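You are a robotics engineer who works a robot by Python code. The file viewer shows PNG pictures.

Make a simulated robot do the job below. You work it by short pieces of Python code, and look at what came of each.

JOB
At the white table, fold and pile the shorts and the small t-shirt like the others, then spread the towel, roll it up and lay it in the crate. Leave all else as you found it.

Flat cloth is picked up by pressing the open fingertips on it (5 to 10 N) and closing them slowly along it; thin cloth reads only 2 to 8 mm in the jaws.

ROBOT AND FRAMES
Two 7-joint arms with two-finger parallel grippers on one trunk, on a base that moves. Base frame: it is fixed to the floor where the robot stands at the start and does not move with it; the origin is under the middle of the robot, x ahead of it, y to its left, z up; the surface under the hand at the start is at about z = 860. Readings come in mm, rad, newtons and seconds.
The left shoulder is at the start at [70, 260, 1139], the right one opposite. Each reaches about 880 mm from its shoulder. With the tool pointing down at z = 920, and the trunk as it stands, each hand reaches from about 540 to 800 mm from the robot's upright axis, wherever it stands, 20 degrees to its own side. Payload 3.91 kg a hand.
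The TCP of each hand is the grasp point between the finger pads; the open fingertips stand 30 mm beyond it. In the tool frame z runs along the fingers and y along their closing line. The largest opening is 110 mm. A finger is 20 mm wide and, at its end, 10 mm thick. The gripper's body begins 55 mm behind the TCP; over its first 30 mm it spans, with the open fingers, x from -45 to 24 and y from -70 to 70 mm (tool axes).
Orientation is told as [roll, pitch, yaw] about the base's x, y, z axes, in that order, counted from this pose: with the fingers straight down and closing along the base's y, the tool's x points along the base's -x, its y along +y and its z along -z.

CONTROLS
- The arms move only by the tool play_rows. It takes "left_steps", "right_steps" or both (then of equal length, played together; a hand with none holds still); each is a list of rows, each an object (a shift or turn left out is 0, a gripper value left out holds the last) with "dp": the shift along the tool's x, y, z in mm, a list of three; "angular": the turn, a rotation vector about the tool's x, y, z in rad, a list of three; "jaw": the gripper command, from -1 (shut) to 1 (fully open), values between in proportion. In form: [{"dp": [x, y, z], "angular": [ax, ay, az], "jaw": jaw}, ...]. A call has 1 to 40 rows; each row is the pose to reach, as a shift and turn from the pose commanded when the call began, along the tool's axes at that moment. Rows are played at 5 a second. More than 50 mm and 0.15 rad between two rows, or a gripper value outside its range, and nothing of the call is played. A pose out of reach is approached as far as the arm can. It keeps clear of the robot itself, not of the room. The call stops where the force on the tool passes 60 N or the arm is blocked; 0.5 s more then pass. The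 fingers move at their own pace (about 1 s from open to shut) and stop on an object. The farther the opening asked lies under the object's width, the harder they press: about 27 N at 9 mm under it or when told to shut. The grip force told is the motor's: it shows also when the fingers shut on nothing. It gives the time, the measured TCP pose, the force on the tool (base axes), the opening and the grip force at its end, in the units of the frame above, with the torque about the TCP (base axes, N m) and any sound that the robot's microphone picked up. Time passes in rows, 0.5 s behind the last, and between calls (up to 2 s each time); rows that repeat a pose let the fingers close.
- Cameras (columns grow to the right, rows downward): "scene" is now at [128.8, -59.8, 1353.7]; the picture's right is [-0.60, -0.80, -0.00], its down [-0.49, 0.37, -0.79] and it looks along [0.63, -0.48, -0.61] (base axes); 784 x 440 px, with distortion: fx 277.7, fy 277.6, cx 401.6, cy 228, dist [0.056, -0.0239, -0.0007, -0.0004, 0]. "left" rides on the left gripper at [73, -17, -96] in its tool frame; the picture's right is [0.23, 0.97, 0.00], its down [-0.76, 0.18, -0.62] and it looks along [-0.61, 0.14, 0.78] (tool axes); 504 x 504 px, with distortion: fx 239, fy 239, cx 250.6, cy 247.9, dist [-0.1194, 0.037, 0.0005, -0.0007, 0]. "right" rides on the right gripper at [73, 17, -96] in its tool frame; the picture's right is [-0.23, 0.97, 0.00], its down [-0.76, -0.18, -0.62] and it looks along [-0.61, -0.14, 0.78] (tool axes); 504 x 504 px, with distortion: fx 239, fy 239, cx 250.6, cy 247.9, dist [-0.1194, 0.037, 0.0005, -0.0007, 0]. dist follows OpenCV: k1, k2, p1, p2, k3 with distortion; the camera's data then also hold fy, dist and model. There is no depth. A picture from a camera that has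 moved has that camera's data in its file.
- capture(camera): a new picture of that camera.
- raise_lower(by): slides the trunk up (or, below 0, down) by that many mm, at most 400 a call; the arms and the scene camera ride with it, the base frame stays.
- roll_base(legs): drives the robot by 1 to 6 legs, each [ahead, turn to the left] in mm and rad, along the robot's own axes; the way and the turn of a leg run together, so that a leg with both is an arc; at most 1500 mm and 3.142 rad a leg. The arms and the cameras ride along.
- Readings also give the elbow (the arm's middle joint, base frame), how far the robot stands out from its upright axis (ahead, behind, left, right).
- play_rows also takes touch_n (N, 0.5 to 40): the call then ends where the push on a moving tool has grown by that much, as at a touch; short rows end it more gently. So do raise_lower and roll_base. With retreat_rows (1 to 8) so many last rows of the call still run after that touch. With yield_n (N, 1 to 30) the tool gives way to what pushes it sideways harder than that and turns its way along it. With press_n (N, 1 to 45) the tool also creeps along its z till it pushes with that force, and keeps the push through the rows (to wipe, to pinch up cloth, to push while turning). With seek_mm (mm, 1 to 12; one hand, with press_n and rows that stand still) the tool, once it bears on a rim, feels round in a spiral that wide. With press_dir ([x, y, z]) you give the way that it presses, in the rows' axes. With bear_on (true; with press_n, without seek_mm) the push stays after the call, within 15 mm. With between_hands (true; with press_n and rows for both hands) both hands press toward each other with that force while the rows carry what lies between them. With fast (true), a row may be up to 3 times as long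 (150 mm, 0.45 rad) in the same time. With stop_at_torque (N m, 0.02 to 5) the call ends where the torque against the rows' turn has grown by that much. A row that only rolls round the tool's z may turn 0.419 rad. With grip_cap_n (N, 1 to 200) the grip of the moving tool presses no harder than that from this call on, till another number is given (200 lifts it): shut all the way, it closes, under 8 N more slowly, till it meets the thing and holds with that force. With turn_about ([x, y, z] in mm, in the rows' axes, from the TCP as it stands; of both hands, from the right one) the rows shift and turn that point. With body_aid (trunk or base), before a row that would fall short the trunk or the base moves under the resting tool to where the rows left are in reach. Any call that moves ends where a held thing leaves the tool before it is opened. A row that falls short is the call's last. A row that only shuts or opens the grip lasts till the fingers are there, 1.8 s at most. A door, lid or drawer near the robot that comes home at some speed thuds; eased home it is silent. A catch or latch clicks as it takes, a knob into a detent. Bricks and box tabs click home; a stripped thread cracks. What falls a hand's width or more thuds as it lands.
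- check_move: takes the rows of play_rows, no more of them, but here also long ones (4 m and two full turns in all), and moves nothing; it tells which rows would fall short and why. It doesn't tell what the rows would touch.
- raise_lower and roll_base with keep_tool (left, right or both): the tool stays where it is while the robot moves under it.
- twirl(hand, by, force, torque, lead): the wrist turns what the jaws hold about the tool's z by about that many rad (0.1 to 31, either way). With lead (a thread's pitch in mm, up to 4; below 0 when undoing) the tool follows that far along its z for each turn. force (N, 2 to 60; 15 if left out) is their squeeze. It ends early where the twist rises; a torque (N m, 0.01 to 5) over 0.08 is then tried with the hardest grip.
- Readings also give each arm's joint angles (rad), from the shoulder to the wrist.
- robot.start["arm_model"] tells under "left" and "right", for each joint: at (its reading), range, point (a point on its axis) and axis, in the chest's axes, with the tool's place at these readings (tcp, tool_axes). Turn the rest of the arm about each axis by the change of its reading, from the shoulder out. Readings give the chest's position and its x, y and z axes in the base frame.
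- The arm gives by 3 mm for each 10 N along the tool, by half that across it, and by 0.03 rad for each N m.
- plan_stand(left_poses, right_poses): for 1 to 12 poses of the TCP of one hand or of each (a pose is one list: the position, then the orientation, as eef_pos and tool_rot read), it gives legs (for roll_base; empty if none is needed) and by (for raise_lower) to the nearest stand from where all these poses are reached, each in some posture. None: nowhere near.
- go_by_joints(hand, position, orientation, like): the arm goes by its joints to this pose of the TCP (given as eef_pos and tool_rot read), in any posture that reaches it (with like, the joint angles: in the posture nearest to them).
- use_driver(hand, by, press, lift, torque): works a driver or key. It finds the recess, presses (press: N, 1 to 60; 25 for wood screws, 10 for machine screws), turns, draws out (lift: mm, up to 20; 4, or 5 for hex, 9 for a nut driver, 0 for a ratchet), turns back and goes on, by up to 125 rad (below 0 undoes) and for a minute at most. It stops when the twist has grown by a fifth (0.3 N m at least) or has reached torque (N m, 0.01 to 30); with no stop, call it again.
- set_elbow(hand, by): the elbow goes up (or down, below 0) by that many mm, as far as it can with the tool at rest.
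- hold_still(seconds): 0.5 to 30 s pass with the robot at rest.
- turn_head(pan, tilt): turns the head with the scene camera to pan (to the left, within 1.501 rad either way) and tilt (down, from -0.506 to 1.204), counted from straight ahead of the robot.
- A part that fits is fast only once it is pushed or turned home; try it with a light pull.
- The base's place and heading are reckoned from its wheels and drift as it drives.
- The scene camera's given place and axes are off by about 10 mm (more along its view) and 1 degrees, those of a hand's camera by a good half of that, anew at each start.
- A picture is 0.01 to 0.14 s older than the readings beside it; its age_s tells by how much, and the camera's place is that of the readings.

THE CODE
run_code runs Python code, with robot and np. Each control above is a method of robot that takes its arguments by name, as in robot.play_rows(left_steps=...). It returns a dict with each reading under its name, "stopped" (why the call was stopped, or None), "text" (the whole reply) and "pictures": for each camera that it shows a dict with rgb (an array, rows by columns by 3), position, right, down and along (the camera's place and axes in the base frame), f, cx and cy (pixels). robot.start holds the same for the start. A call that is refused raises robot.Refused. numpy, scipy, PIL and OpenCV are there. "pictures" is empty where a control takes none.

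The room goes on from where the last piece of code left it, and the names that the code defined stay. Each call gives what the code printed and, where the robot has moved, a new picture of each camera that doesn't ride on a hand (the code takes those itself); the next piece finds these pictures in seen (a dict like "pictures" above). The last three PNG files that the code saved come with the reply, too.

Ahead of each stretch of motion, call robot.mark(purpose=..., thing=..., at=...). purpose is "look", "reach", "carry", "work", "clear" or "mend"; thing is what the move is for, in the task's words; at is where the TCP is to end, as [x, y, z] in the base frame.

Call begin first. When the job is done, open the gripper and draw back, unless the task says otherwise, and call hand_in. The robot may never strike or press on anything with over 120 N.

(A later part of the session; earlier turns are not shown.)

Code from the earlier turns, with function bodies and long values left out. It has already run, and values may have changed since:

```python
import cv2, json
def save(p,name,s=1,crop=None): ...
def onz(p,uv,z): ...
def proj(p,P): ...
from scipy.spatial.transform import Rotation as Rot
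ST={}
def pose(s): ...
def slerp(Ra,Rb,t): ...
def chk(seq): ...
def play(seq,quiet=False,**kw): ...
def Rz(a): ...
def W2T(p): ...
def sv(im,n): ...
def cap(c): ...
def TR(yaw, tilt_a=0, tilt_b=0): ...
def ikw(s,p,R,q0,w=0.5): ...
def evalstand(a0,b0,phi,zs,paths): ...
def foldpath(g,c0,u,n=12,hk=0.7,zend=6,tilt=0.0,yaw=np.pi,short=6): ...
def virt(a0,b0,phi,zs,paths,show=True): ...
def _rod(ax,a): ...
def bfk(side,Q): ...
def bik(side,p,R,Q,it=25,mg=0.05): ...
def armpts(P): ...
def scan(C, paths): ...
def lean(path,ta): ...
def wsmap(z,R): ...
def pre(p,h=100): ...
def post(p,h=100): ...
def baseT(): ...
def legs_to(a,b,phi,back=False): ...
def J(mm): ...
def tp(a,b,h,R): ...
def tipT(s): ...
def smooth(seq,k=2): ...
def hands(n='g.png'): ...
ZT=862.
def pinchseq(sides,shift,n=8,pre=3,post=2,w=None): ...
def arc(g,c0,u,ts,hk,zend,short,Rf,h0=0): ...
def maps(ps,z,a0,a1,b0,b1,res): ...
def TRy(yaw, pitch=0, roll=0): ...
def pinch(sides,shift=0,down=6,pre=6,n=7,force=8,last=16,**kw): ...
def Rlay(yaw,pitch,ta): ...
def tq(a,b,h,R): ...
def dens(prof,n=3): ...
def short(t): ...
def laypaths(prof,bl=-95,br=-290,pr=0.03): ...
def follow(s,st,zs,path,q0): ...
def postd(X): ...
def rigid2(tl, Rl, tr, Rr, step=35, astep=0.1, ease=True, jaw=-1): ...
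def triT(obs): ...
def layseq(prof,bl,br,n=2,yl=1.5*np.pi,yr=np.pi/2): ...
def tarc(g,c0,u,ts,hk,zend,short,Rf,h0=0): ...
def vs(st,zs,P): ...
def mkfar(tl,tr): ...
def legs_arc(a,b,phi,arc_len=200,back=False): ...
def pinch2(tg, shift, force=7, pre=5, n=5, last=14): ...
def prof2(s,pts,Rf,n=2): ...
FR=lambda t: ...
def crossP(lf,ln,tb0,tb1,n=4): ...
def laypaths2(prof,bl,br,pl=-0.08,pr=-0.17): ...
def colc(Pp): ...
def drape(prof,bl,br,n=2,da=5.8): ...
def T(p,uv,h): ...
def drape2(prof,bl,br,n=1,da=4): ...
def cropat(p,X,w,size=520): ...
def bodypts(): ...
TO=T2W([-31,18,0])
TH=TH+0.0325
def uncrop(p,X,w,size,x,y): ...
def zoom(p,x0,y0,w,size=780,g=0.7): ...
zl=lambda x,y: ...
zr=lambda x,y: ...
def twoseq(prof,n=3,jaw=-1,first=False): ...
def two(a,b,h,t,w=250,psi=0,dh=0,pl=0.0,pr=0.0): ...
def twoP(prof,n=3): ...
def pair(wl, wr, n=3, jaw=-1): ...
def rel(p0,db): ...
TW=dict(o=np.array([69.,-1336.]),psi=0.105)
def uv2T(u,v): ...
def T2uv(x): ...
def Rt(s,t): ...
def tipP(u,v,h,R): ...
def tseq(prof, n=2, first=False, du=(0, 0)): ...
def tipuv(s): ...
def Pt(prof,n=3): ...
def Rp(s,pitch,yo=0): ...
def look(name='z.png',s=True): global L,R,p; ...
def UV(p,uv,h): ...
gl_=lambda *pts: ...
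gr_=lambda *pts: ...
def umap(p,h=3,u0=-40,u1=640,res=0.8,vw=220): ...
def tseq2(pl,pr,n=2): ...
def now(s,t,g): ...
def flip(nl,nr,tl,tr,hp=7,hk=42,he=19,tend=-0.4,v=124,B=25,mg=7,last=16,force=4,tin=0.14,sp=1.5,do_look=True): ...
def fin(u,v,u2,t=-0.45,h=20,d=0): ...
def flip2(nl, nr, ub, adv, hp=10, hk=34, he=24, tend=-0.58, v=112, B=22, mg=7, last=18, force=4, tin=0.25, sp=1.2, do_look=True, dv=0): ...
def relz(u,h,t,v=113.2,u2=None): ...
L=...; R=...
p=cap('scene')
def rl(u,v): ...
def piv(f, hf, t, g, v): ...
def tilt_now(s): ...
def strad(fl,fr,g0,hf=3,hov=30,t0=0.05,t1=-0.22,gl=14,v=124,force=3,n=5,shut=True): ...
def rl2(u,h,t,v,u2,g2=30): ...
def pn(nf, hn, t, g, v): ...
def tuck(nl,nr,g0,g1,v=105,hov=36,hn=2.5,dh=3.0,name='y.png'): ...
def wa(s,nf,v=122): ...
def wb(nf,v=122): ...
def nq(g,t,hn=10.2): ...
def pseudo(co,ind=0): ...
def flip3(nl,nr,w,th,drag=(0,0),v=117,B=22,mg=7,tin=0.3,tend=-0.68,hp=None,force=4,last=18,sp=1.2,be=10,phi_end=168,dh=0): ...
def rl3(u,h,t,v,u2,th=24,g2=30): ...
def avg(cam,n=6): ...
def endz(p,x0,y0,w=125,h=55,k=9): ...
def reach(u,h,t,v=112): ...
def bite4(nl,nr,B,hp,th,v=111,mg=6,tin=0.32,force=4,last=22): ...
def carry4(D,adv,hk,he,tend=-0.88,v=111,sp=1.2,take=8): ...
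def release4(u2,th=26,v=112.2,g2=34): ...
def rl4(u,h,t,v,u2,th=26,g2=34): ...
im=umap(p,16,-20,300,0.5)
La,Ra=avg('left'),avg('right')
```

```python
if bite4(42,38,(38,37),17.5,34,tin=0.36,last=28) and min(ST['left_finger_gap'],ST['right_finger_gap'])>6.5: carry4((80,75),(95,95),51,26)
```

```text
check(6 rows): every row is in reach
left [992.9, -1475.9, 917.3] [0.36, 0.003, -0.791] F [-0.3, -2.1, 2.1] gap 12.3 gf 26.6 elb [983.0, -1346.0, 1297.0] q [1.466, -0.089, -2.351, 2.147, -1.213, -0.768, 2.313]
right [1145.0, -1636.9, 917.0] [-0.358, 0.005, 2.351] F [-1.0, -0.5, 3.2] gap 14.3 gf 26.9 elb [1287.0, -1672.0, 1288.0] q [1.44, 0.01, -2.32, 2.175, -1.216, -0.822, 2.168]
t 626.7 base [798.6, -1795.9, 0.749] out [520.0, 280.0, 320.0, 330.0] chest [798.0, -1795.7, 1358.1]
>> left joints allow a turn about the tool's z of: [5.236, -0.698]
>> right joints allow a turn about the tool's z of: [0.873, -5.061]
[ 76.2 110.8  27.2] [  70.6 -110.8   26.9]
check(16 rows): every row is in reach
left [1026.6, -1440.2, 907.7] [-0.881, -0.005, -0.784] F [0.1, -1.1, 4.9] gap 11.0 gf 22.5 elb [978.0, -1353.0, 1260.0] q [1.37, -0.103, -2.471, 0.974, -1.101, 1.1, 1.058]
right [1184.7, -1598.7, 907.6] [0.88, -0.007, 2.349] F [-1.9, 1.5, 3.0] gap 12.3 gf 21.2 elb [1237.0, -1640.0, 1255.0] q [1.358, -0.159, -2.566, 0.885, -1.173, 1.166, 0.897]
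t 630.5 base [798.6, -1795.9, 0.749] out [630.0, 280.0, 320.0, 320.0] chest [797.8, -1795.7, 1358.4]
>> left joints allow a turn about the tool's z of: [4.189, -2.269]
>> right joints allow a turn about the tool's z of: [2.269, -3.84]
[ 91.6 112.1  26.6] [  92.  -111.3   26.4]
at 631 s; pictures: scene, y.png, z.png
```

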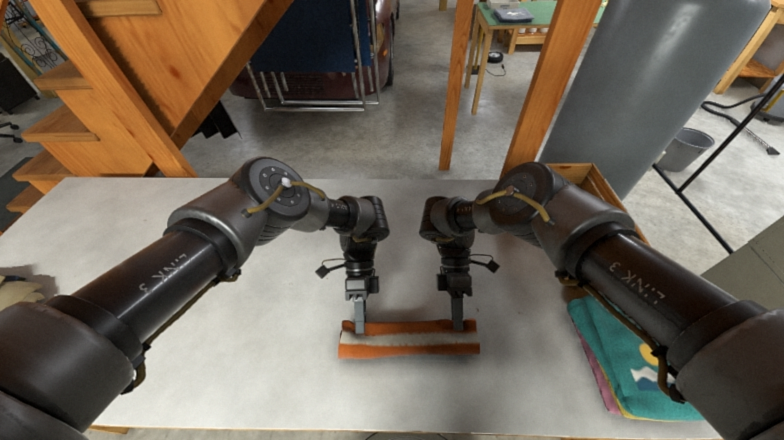

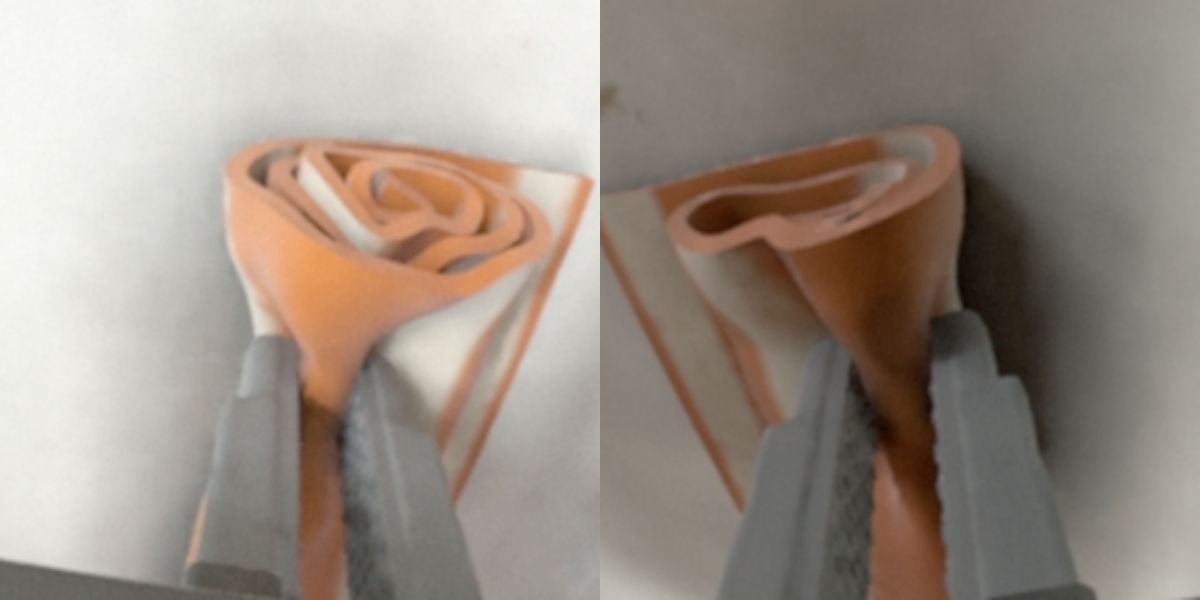

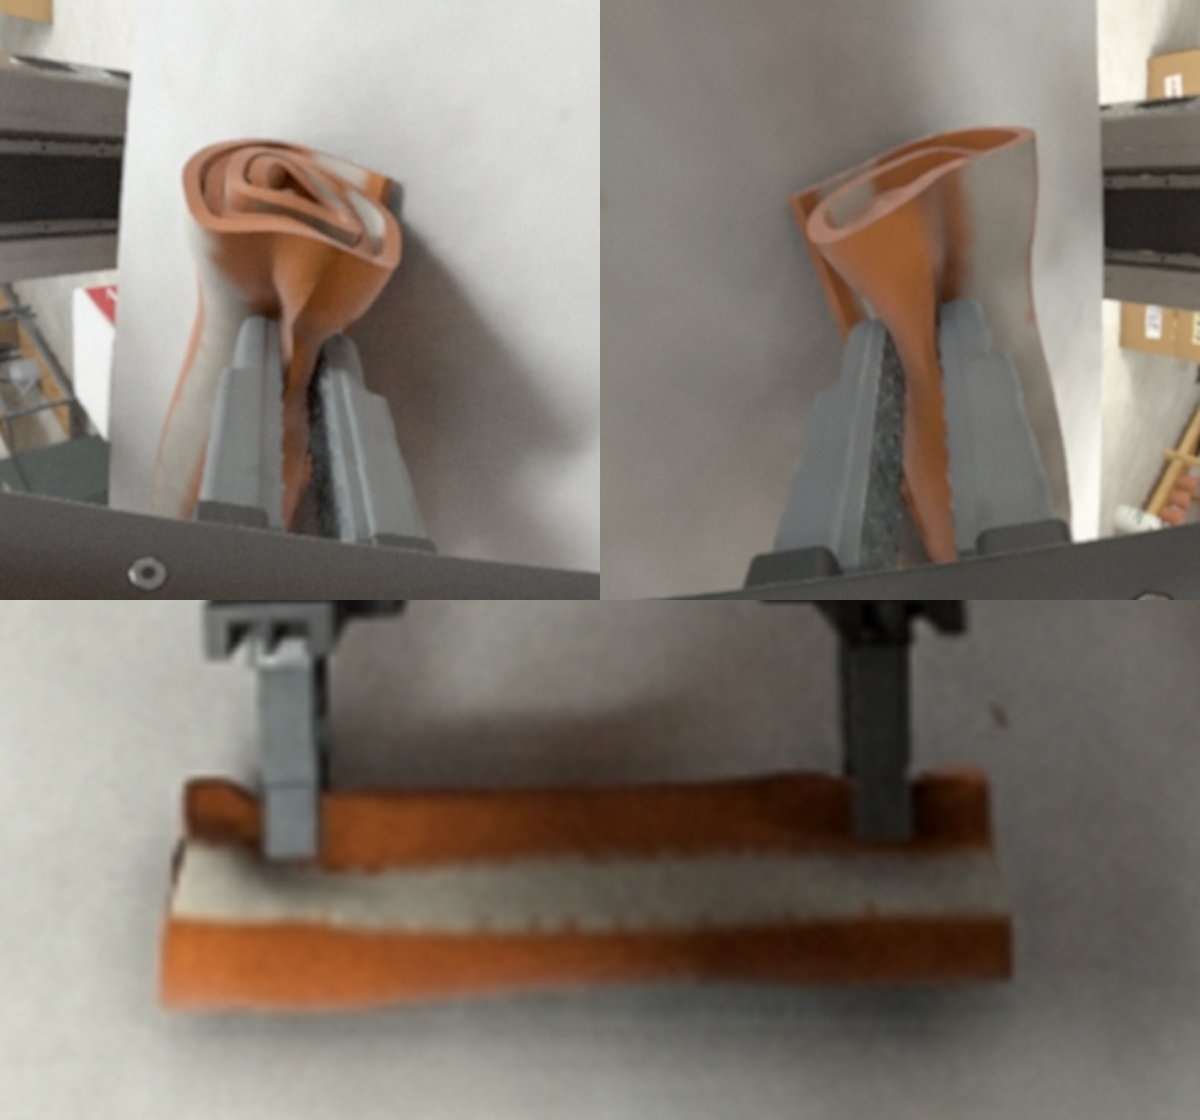

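```python
print(baseT())
```

```text
[ -198.9  -1299.54     0.02]
at 631 s; pictures: none, as the robot has not moved
```

```python
def pathR(yaw1,ta=0.0,ca=548,cb=-1810,st=None):
    # from the carrying pose in front of the body to the crate's floor
    a0,b0,phi=st; c,s_=np.cos(phi),np.sin(phi)
    p0=np.array([a0+400*c+40*s_,b0+400*s_-40*c]); P=[]
    for x in np.linspace(0,1,6):
        R=TR(np.pi/2+phi+(yaw1-np.pi/2-phi)*x,ta*x); q=p0+(np.array([ca,cb])-p0)*x; P.append((tq(q[0],q[1],175,R),R))
    for h in (120,60,14): P.append((tq(ca,cb,h,R),R))
    return {'right':P}
for st in [(-199,-1300,-0.6),(-120,-1500,-0.3),(-90,-1500,-0.3),(-90,-1450,-0.45),(-100,-1400,-0.5),(-80,-1550,-0.15)]:
    for zs in (1358,1250):
        for yaw1 in (np.pi,0):
            print(st,zs,round(yaw1,2),vs(st,zs,pathR(yaw1,0,st=st))[:230])
```

```text
(-199, -1300, -0.6) 1358 3.14 right : row 4, 5, 6, 7, 8, 9 (row 4: joint 2, 3 at its end ; short by 36.0 mm and 0.14 rad)
(-199, -1300, -0.6) 1358 0 right : row 4, 5, 6, 7, 8, 9 (row 4: joint 3 at its end ; short by 35.0 mm and 0.07 rad)
(-199, -1300, -0.6) 1250 3.14 right : row 4, 5, 6, 7, 8, 9 (row 4: joint 2, 3 at its end ; short by 37.0 mm and 0.157 rad)
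(-199, -1300, -0.6) 1250 0 right : row 4, 5, 6, 7, 8, 9 (row 4: joint 3 at its end ; short by 35.0 mm and 0.07 rad)
(-120, -1500, -0.3) 1358 3.14 right : row 6, 7, 8, 9 (row 6: joint 3 at its end ; short by 39.0 mm and 0.209 rad)
(-120, -1500, -0.3) 1358 0 right : row 6, 7, 8, 9 (row 6: joint 3 at its end ; short by 39.0 mm and 0.157 rad)
(-120, -1500, -0.3) 1250 3.14 right : row 6, 7, 8, 9 (row 6: joint 3 at its end ; short by 42.0 mm and 0.227 rad)
(-120, -1500, -0.3) 1250 0 right : row 6, 7, 8, 9 (row 6: joint 3 at its end ; short by 42.0 mm and 0.175 rad)
(-90, -1500, -0.3) 1358 3.14 right : row 6, 7, 8, 9 (row 6: joint 3 at its end ; short by 6.0 mm and 0.035 rad)
(-90, -1500, -0.3) 1358 0 right : row 6, 7, 8, 9 (row 6: joint 3 at its end ; short by 6.0 mm and 0.017 rad)
(-90, -1500, -0.3) 1250 3.14 right : row 6, 7, 8, 9 (row 6: joint 3 at its end ; short by 9.0 mm and 0.052 rad)
(-90, -1500, -0.3) 1250 0 right : row 6, 7, 8, 9 (row 6: joint 3 at its end ; short by 9.0 mm and 0.035 rad)
(-90, -1450, -0.45) 1358 3.14 right : row 6, 7, 8, 9 (row 6: joint 3 at its end ; short by 54.0 mm and 0.332 rad)
(-90, -1450, -0.45) 1358 0 right : row 6, 7, 8, 9 (row 6: joint 3 at its end ; short by 54.0 mm and 0.192 rad)
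(-90, -1450, -0.45) 1250 3.14 right : row 6, 7, 8, 9 (row 6: joint 3 at its end ; short by 56.0 mm and 0.349 rad)
(-90, -1450, -0.45) 1250 0 right : row 6, 7, 8, 9 (row 6: joint 3 at its end ; short by 55.0 mm and 0.192 rad)
(-100, -1400, -0.5) 1358 3.14 right : row 5, 6, 7, 8, 9 (row 5: joint 3 at its end ; short by 14.0 mm and 0.07 rad)
(-100, -1400, -0.5) 1358 0 right : row 5, 6, 7, 8, 9 (row 5: joint 3 at its end ; short by 13.0 mm and 0.035 rad)
(-100, -1400, -0.5) 1250 3.14 right : row 5, 6, 7, 8, 9 (row 5: joint 3 at its end ; short by 17.0 mm and 0.087 rad)
(-100, -1400, -0.5) 1250 0 right : row 5, 6, 7, 8, 9 (row 5: joint 3 at its end ; short by 16.0 mm and 0.052 rad)
(-80, -1550, -0.15) 1358 3.14 every row is in reach
(-80, -1550, -0.15) 1358 0 every row is in reach
(-80, -1550, -0.15) 1250 3.14 every row is in reach
(-80, -1550, -0.15) 1250 0 every row is in reach
at 635 s; pictures: scene
```

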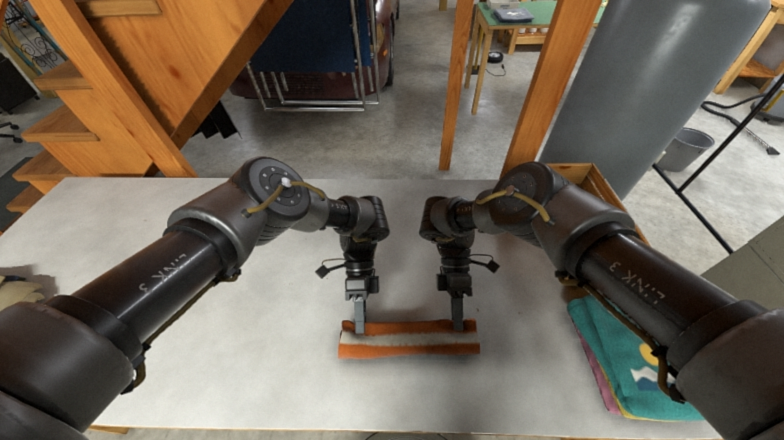

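```python
def Rroll(yaw,lean):
    # camera side at 'yaw'; fingers lean away from the camera side by 'lean'
    return TR(yaw)@Rot.from_rotvec([0,-lean,0]).as_matrix()
Rx_=Rroll(np.pi/2,0.25); print((Rz(-TH)@Rx_).round(2)); print((Rz(-TH)@Rroll(0,0.25)).round(2))
def pathR2(lean,st,ca=548,cb=-1810):
    a0,b0,phi=st; p0=np.array([a0+380,b0-3]); P=[]
    for x in np.linspace(0,1,6):
        R=Rroll((np.pi/2+0.055)*(1-x),lean); q=p0+(np.array([ca,cb])-p0)*x; P.append((tq(q[0],q[1],165,R),R))
    for h in (120,60,14): P.append((tq(ca,cb,h,R),R))
    return {'right':P}
for st in [(-85,-1297,0.02),(-100,-1297,0.02),(-100,-1310,-0.1)]:
    for lean in (0,0.15,0.3):
        print(st,lean,vs(st,1358,pathR2(lean,st))[:200])
```

```text
[[-0.   -1.    0.  ]
 [-0.97  0.    0.25]
 [-0.25  0.   -0.97]]
[[-0.97  0.    0.25]
 [ 0.    1.    0.  ]
 [-0.25  0.   -0.97]]
(-85, -1297, 0.02) 0 every row is in reach
(-85, -1297, 0.02) 0.15 every row is in reach
(-85, -1297, 0.02) 0.3 every row is in reach
(-100, -1297, 0.02) 0 right : row 9 (row 9: joint 3 at its end ; short by 19.0 mm and 0.0 rad)
(-100, -1297, 0.02) 0.15 every row is in reach
(-100, -1297, 0.02) 0.3 every row is in reach
(-100, -1310, -0.1) 0 right : row 6, 7, 8, 9 (row 6: joint 3 at its end ; short by 7.0 mm and 0.017 rad)
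(-100, -1310, -0.1) 0.15 every row is in reach
(-100, -1310, -0.1) 0.3 every row is in reach
at 638 s; pictures: scene
```

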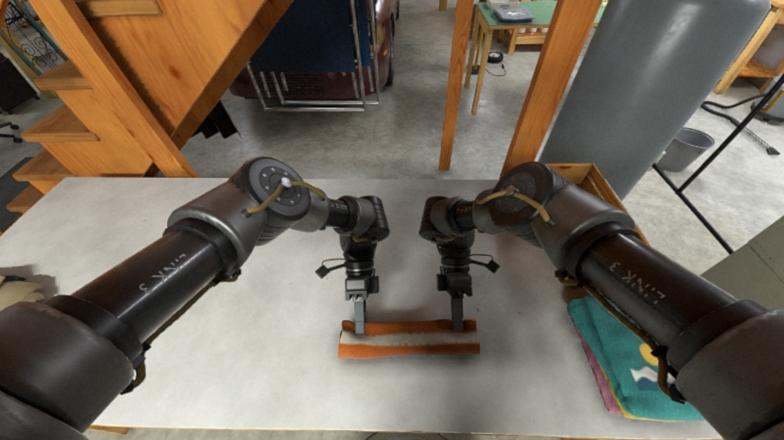

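```python
def ext(seq,wps,step=40,astep=0.13):
    seq={s:list(q) for s,q in seq.items()}
    for i in range(len(next(iter(wps.values())))):
        cur={s:(seq[s][-1][:2] if seq[s] else pose(s)) for s in wps}; n=1
        for s in wps:
            p_,R_,j=wps[s][i]; n=max(n,int(np.ceil(np.linalg.norm(p_-cur[s][0])/step)),int(np.ceil(Rot.from_matrix(cur[s][1].T@R_).magnitude()/astep)))
        for s in wps:
            p_,R_,j=wps[s][i]
            for k in range(1,n+1): seq[s].append((cur[s][0]+(p_-cur[s][0])*k/n,slerp(cur[s][1],R_,k/n),j))
    return seq
def rl5(u,h,t,v): return [(u,h,t,0,v),(u+7,h+1,t+0.04,0,v),(u+11,h+2,t+0.07,20,v),(u+16,h+5,t+0.12,28,v),(u+27,h+17,t+0.32,33,v),(u+26,62,t+0.56,40,v)]
a,b=tipuv('left'),tipuv('right')
sq=tseq2(rl5(a[0],a[2],-0.88,112.2),rl5(b[0],b[2],-0.88,112.0),2)
RL=Rt('left',0); RP=Rroll(np.pi/2+TW['psi'],0.2); RM=slerp(Rt('right',-0.32),RP,0.6)
sq=ext(sq,{'left':[(tipP(110,185,105,Rt('left',-0.1)),Rt('left',-0.1),J(60)),(tipP(70,330,150,RL),RL,J(60))],
           'right':[(tipP(104,-85,88,RM),RM,J(85)),(tipP(84,-2,92,RP),RP,J(108))]})
if 'every row' in chk(sq)['text']:
    robot.mark(purpose='reach',thing='rolled towel',at=list(sq['right'][-1][0]))
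    play(sq); L,R=hands('g.png'); p=cap('scene'); sv(umap(p,18,-20,260,0.4),'m.png')
```

```text
check(17 rows): every row is in reach
left [842.0, -1315.3, 1040.8] [0.0, 0.002, -0.791] F [-0.2, -0.1, 0.0] gap 59.4 gf 0.3 elb [679.0, -1180.0, 1406.0] q [1.819, 0.866, -2.197, 2.388, -1.152, -0.195, 1.463]
right [1089.0, -1547.5, 981.8] [-0.002, -0.195, 2.358] F [0.5, -0.6, -0.3] gap 107.6 gf 0.1 elb [1314.0, -1693.0, 1328.0] q [1.52, 0.117, -1.969, 1.993, -1.023, -0.251, 1.765]
t 644.5 base [798.6, -1795.9, 0.749] out [520.0, 280.0, 610.0, 350.0] chest [799.0, -1795.2, 1358.5]
>> left joints allow a turn about the tool's z of: [4.363, -1.571]
>> right joints allow a turn about the tool's z of: [1.222, -4.887]
at 645 s; pictures: scene, g.png, m.png
```

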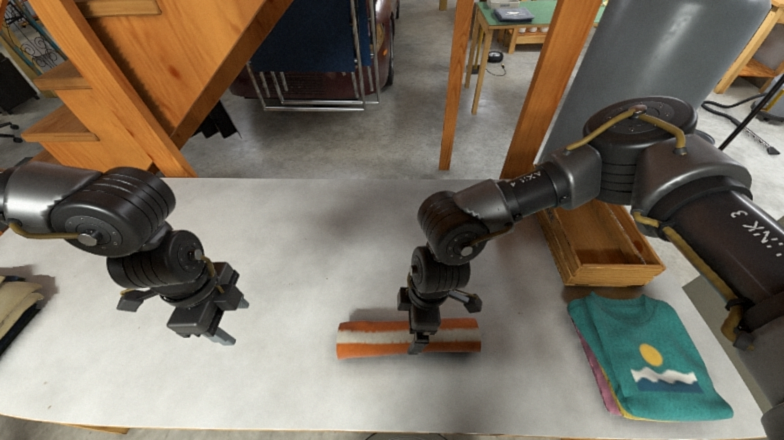

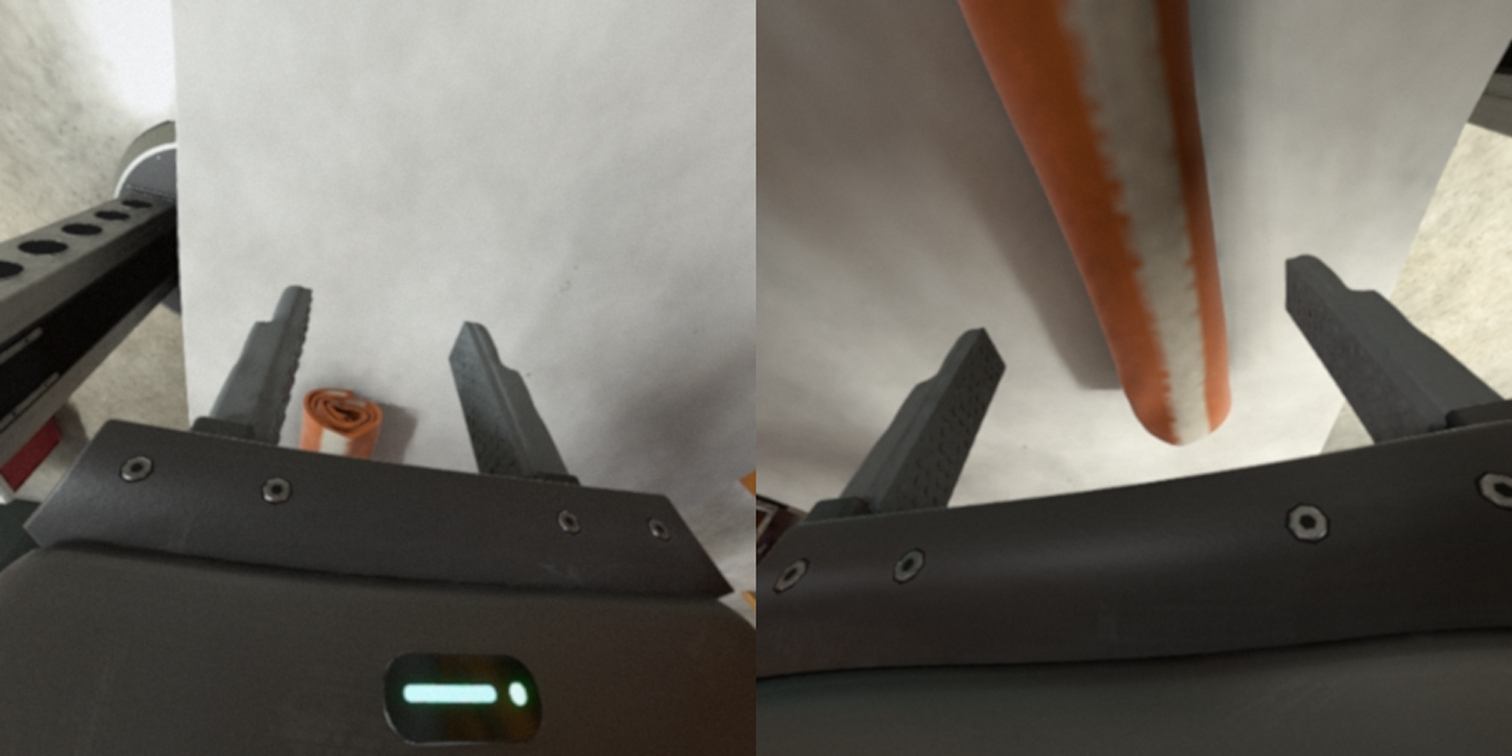

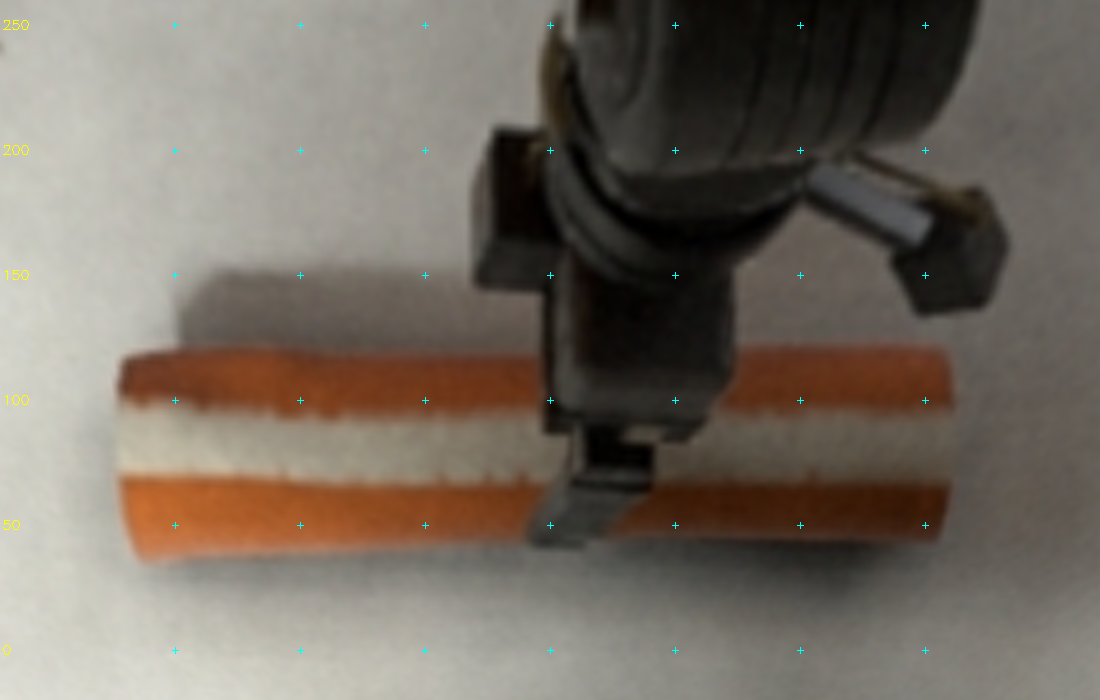

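```python
La=avg('left',8)
def vmap(p,v,u0,u1,h0,h1,res=0.2):
    Us=np.arange(u0,u1,res); Hs=np.arange(h1,h0,-res); H,U=np.meshgrid(Hs,Us,indexing='ij'); c,s_=np.cos(TW['psi']),np.sin(TW['psi'])
    P=np.c_[TW['o'][0]+c*U.ravel()-s_*v,TW['o'][1]+s_*U.ravel()+c*v,ZT+H.ravel()]@Rz(TH).T+TO
    uv=proj(p,P).reshape(U.shape+(2,)).astype('float32'); im=cv2.remap(p['rgb'],uv[...,0],uv[...,1],cv2.INTER_CUBIC)
    for u in np.arange(np.ceil(u0/20)*20,u1,20):
        cv2.putText(im,'%d'%u,(int((u-u0)/res)-10,12),0,0.45,(0,0,255),1)
        for h in np.arange(0,h1,20): cv2.drawMarker(im,(int(round((u-u0)/res)),int(round((h1-h)/res))),(0,255,255),cv2.MARKER_CROSS,7,1)
    return im
sv(vmap(La,164,10,160,-20,90,0.15),'y.png')
pa=avg('scene',6); save(pa,'s.png',5,(500,140,700,320))
print('R near',UV(R,[((1190-756)/1.5,20/1.5),((1208-756)/1.5,180/1.5),((1228-756)/1.5,370/1.5)],20),'far',UV(R,[((965-756)/1.5,10/1.5),((1050-756)/1.5,205/1.5),((1118-756)/1.5,380/1.5)],24))
```

```text
R near [[38.0, -76.0], [37.0, -15.0], [33.0, 132.0]] far [[115.0, -98.0], [114.0, -24.0], [116.0, 115.0]]
at 645 s; pictures: y.png, s.png
```

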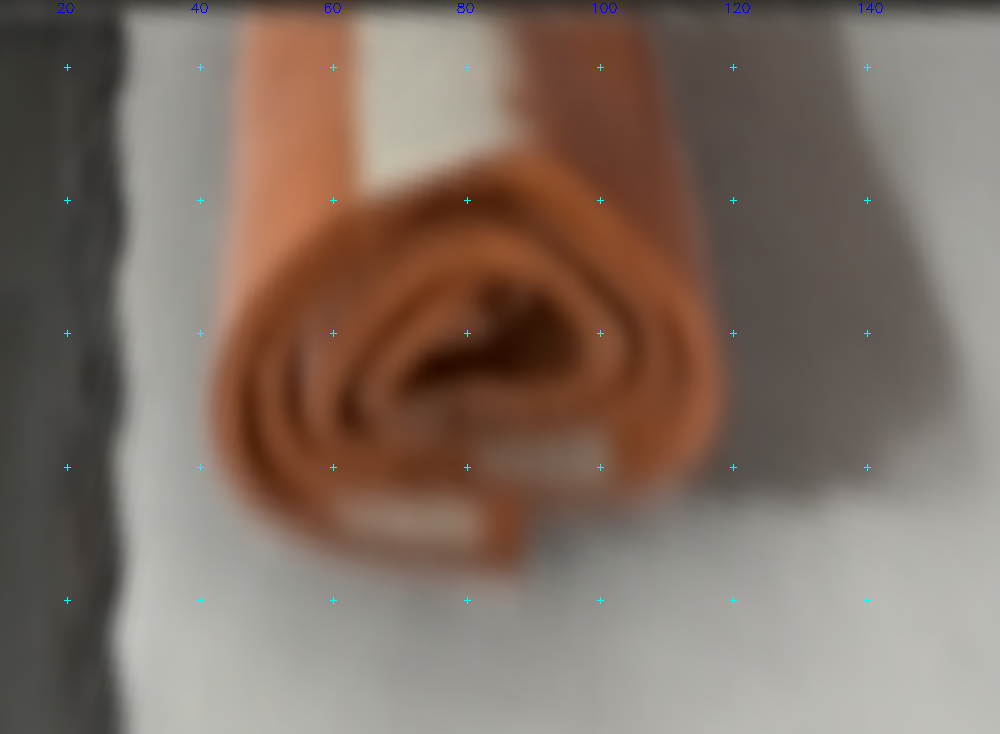

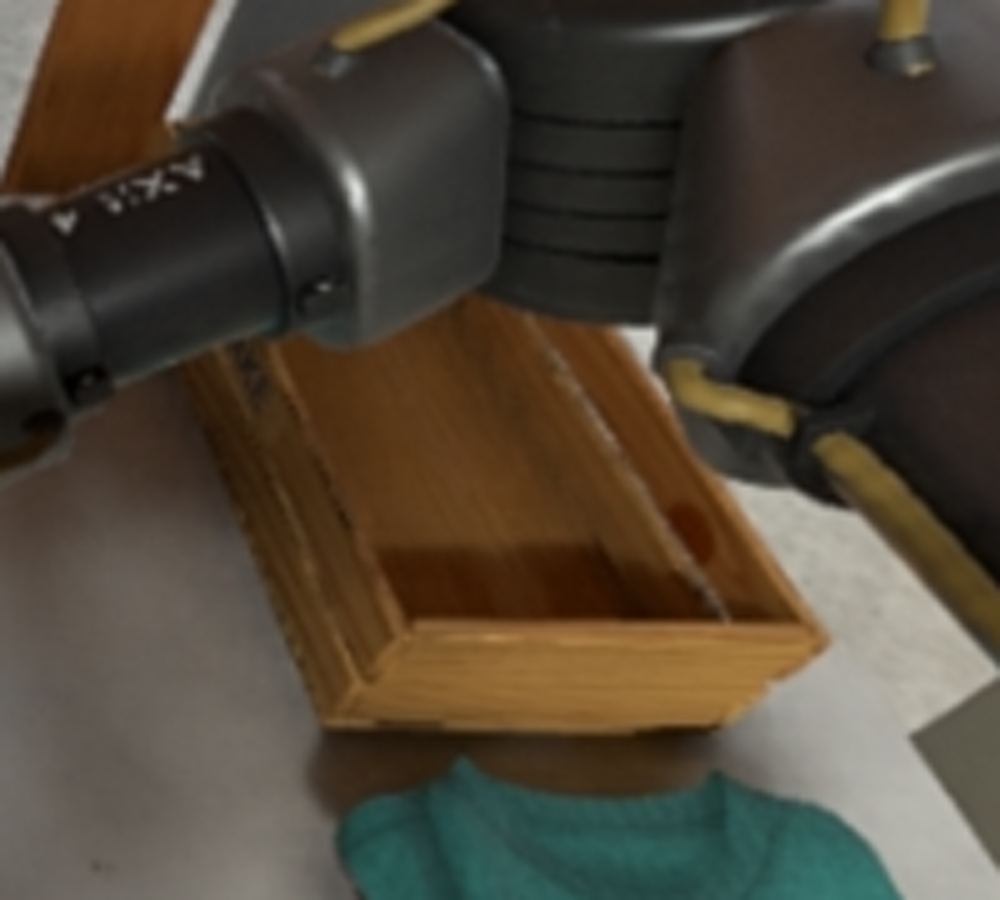

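```python
z5=lambda *pts:[(500+x/5,140+y/5) for x,y in pts]
print('foot',T(pa,z5((325,725),(718,728),(185,385)),0).tolist())
print('rim',T(pa,z5((408,630),(830,640),(170,125),(272,345),(628,335)),85).tolist())
sq=smooth(ext({'right':[]},{'right':[(tipP(79,3,62,RP),RP,J(108)),(tipP(78,5,30,RP),RP,J(108)),(tipP(78,5,5,RP),RP,J(104))]},step=16),1)
if 'every row' in chk(sq)['text']:
    robot.mark(purpose='reach',thing='rolled towel',at=list(sq['right'][-1][0]))
    r=play(sq,quiet=True); print(r['stopped'],ST['right_ft_force'],tipuv('right'))
    if not r['stopped'] and ST['right_ft_force'][2]<4:
        P0,R0r=sq['right'][-1][:2]
        r=play({'right':[(P0,R0r,J(g)) for g in (88,76,66,57)]+[(P0,R0r,-1)]*3},grip_cap_n=6)
    L,R=hands('g.png'); p=cap('scene'); sv(umap(p,25,-20,260,0.4),'m.png')
```

```text
foot [[336.0, -1711.0], [341.0, -1912.0], [583.0, -1707.0]]
rim [[342.0, -1717.0], [342.0, -1912.0], [744.0, -1710.0], [537.0, -1713.0], [548.0, -1914.0]]
check(7 rows): every row is in reach
None [0.6, -0.5, -0.2] [79.   4.2  2.9]
left [841.4, -1315.3, 1040.8] [0.0, 0.002, -0.791] F [-0.4, 0.0, -0.1] gap 59.4 gf 0.0 elb [679.0, -1180.0, 1406.0] q [1.82, 0.866, -2.197, 2.388, -1.152, -0.195, 1.463]
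right [1079.4, -1546.5, 897.1] [0.002, -0.201, 2.351] F [-0.1, -1.4, 2.1] gap 37.8 gf 4.0 elb [1300.0, -1694.0, 1259.0] q [1.344, 0.089, -2.058, 1.817, -0.913, -0.351, 1.6]
t 652.6 base [798.6, -1795.9, 0.749] out [510.0, 280.0, 610.0, 340.0] chest [798.0, -1795.2, 1358.4]
>> right joints allow a turn about the tool's z of: [1.571, -4.712]
at 653 s; pictures: scene, g.png, m.png
```

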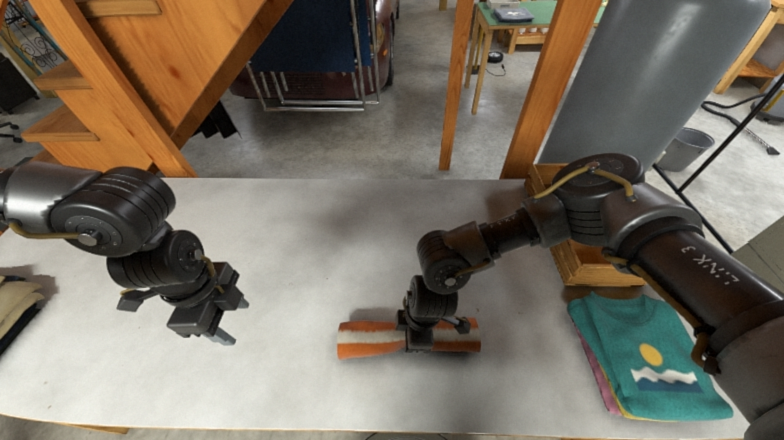

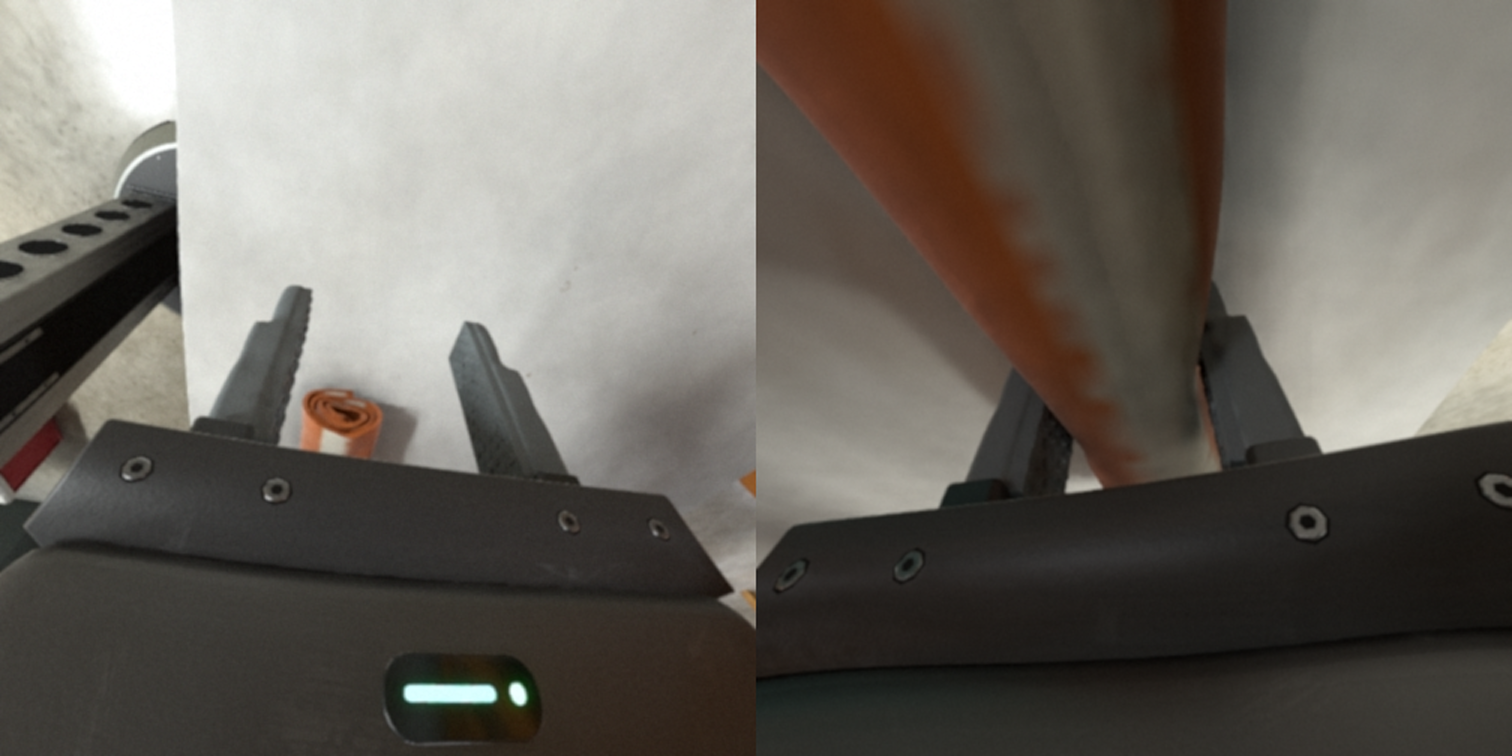

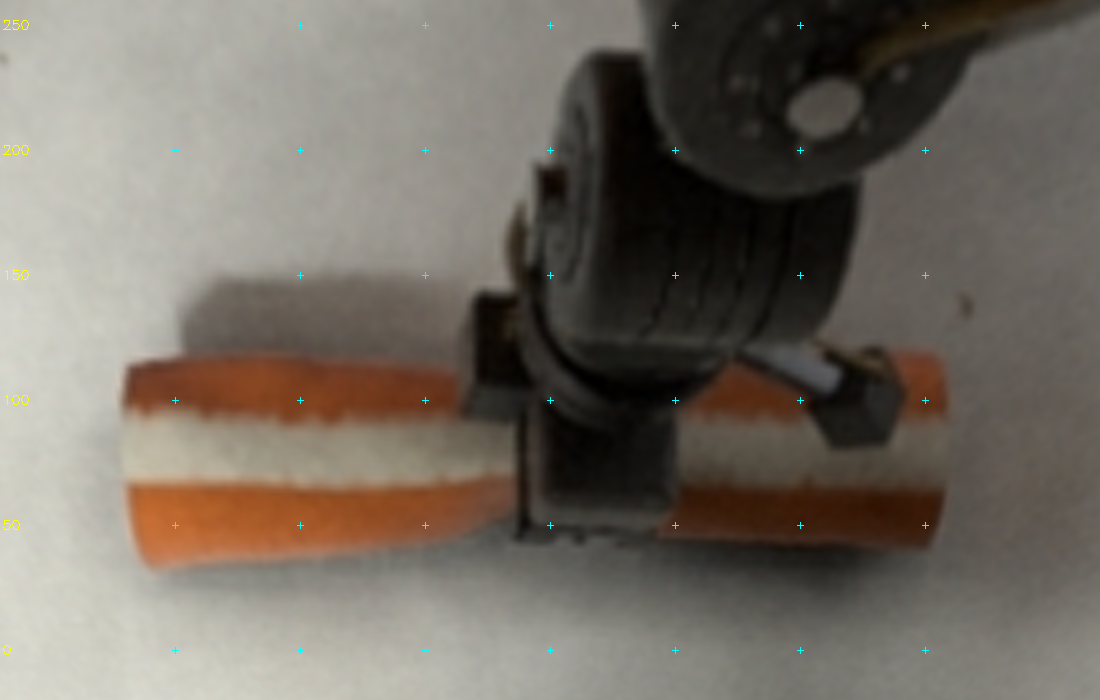

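```python
sq={'right':[(tipP(78+du,5,h,RP),RP,None) for du,h in ((0,9),(0,18),(0,32),(1,50),(3,72),(6,96),(10,120),(14,140),(17,153),(18,158))]}
if 'every row' in chk(sq)['text']:
    robot.mark(purpose='carry',thing='rolled towel, to the crate',at=list(tp(543,-1812,14,Rroll(0,0.2))))
    r=play(sq)
    L,R=hands('g.png'); p=cap('scene'); save(p,'s.png',5,(300,230,530,400))
```

```text
check(10 rows): every row is in reach
left [841.7, -1315.1, 1040.7] [0.0, 0.002, -0.791] F [-0.4, 0.1, -0.1] gap 59.4 gf 0.0 elb [679.0, -1180.0, 1406.0] q [1.819, 0.866, -2.197, 2.388, -1.152, -0.195, 1.463]
right [1093.6, -1533.3, 1048.8] [0.0, -0.194, 2.351] F [0.5, -0.7, -1.2] gap 34.8 gf 4.5 elb [1316.0, -1694.0, 1380.0] q [1.649, 0.122, -1.866, 2.037, -1.094, -0.112, 1.845]
t 655.0 base [798.6, -1795.9, 0.749] out [510.0, 280.0, 610.0, 350.0] chest [798.4, -1794.9, 1358.6]
>> right joints allow a turn about the tool's z of: [1.222, -4.887]
at 656 s; pictures: scene, g.png, s.png
```

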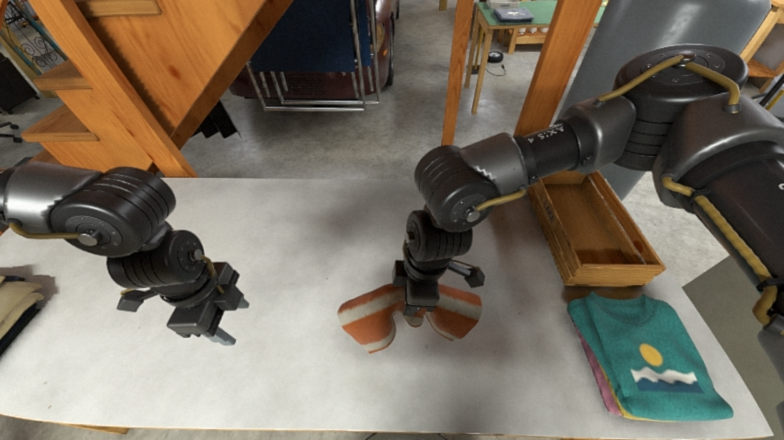

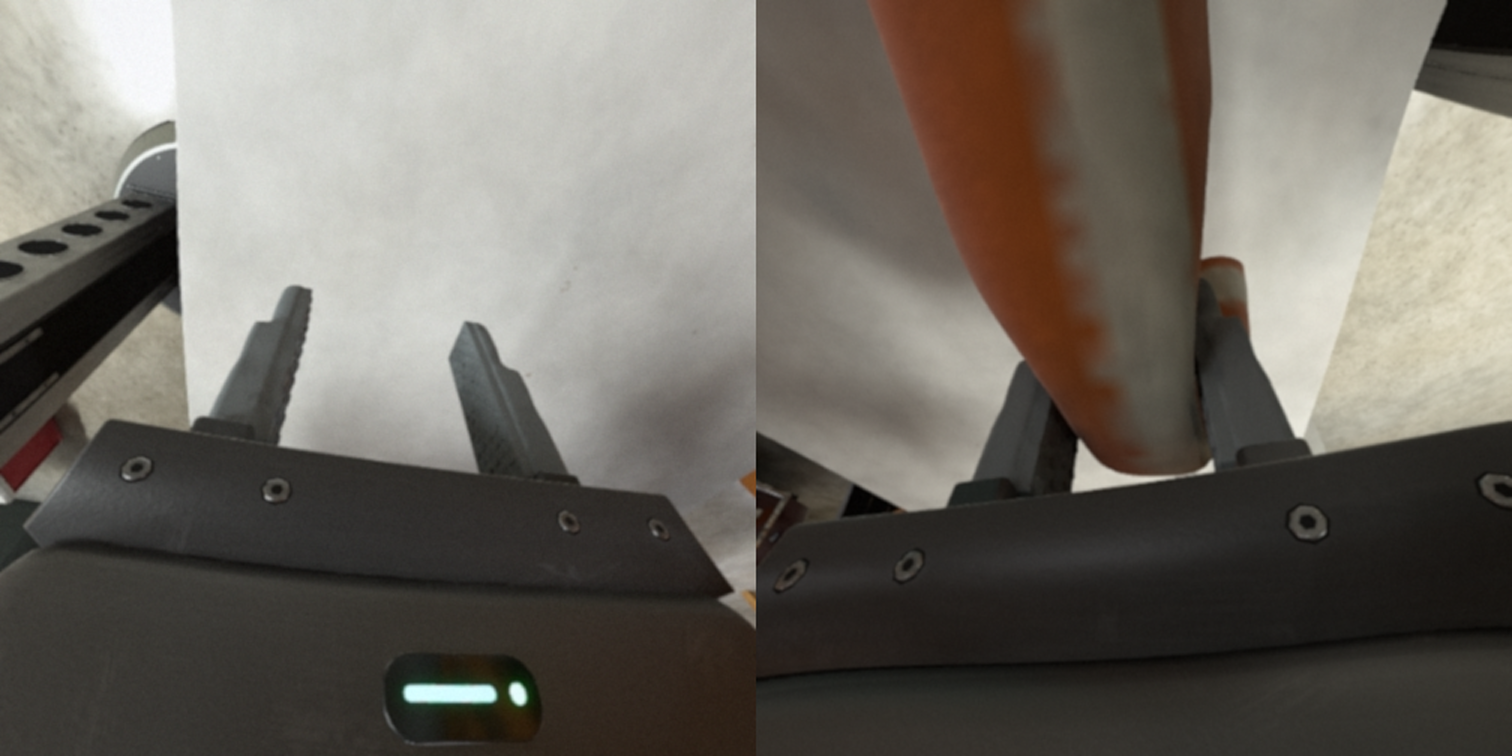

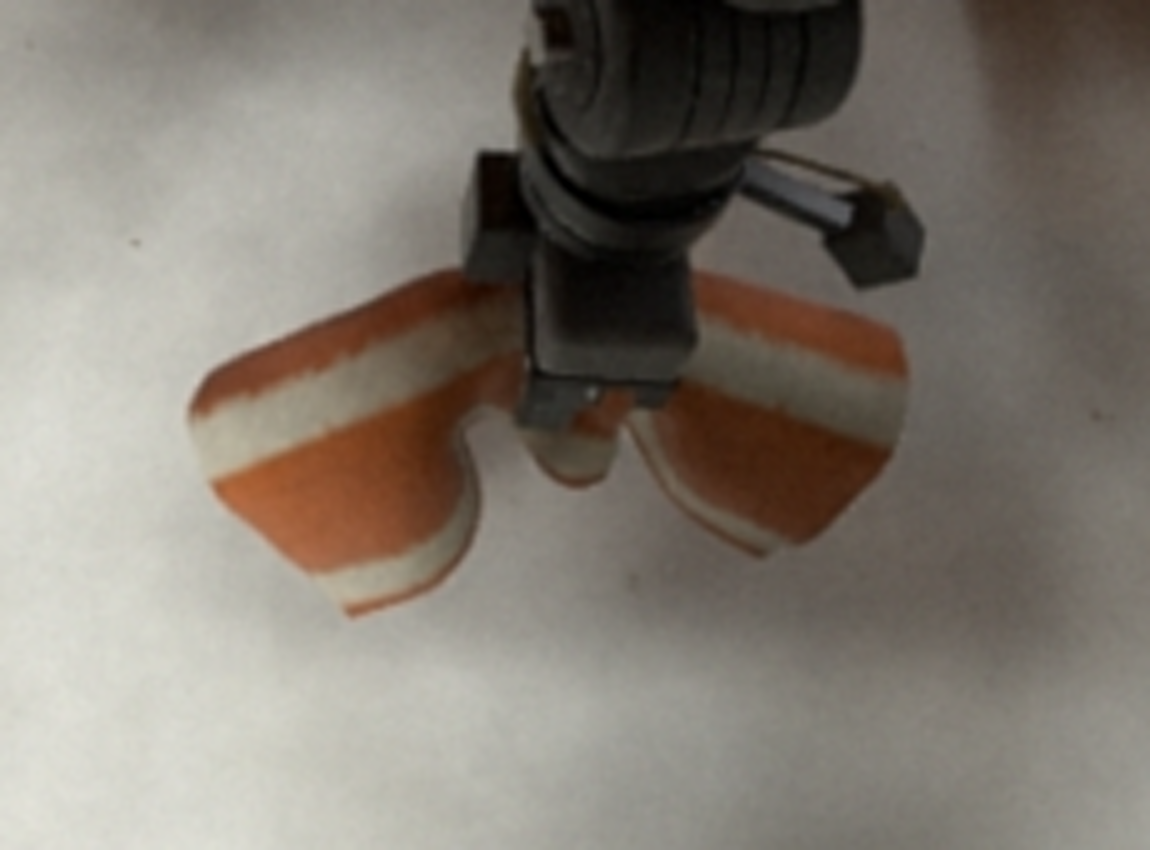

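```python
z6=lambda x,y:(300+x/5,230+y/5)
def alongray(p,uv,C,d):
    out=[]
    for h in np.arange(-10,230,1.0):
        X=W2T(onz(p,np.array([uv],float),ZT+h)[0]); q=np.r_[T2uv(X),h]; out.append((np.linalg.norm(q-C)-d,q))
    return [out[i][1].round() for i in range(1,len(out)) if out[i][0]*out[i-1][0]<0]
C=np.array([96,5,158+56.])
for nm,e,f in (('left',(200,450),(348,613)),('right',(902,415),(762,556))):
    E=alongray(p,z6(*e),C,156); print(nm,'end top',E)
    for e_ in E: print('  flap corner',alongray(p,z6(*f),e_,90))
print('mid hem',[(h,UV(p,[z6(578,487)],h)) for h in (100,115,130)])
for h in (40,70,100,130,160): print(h,UV(p,[z6(200,450),z6(348,613),z6(902,415),z6(762,556)],h))
print(tipuv('right'))
pa=avg('scene',6); save(pa,'s.png',5,(500,140,700,320))
```

```text
left end top [array([ 72., 142., 143.])]
  flap corner [array([25., 86., 91.]), array([  8.,  79., 149.])]
right end top [array([  76., -136.,  151.])]
  flap corner [array([ 45., -85.,  84.]), array([ 17., -70., 170.])]
mid hem [(100, [[69.0, -9.0]]), (115, [[64.0, -8.0]]), (130, [[58.0, -8.0]])]
40 [[115.0, 166.0], [40.0, 92.0], [123.0, -168.0], [60.0, -92.0]]
70 [[102.0, 159.0], [31.0, 88.0], [110.0, -159.0], [50.0, -87.0]]
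100 [[90.0, 152.0], [22.0, 85.0], [97.0, -150.0], [40.0, -82.0]]
130 [[78.0, 145.0], [14.0, 81.0], [85.0, -142.0], [30.0, -77.0]]
160 [[65.0, 138.0], [5.0, 78.0], [72.0, -133.0], [20.0, -72.0]]
[ 96.6   4.9 155.4]
at 657 s; pictures: s.png
```

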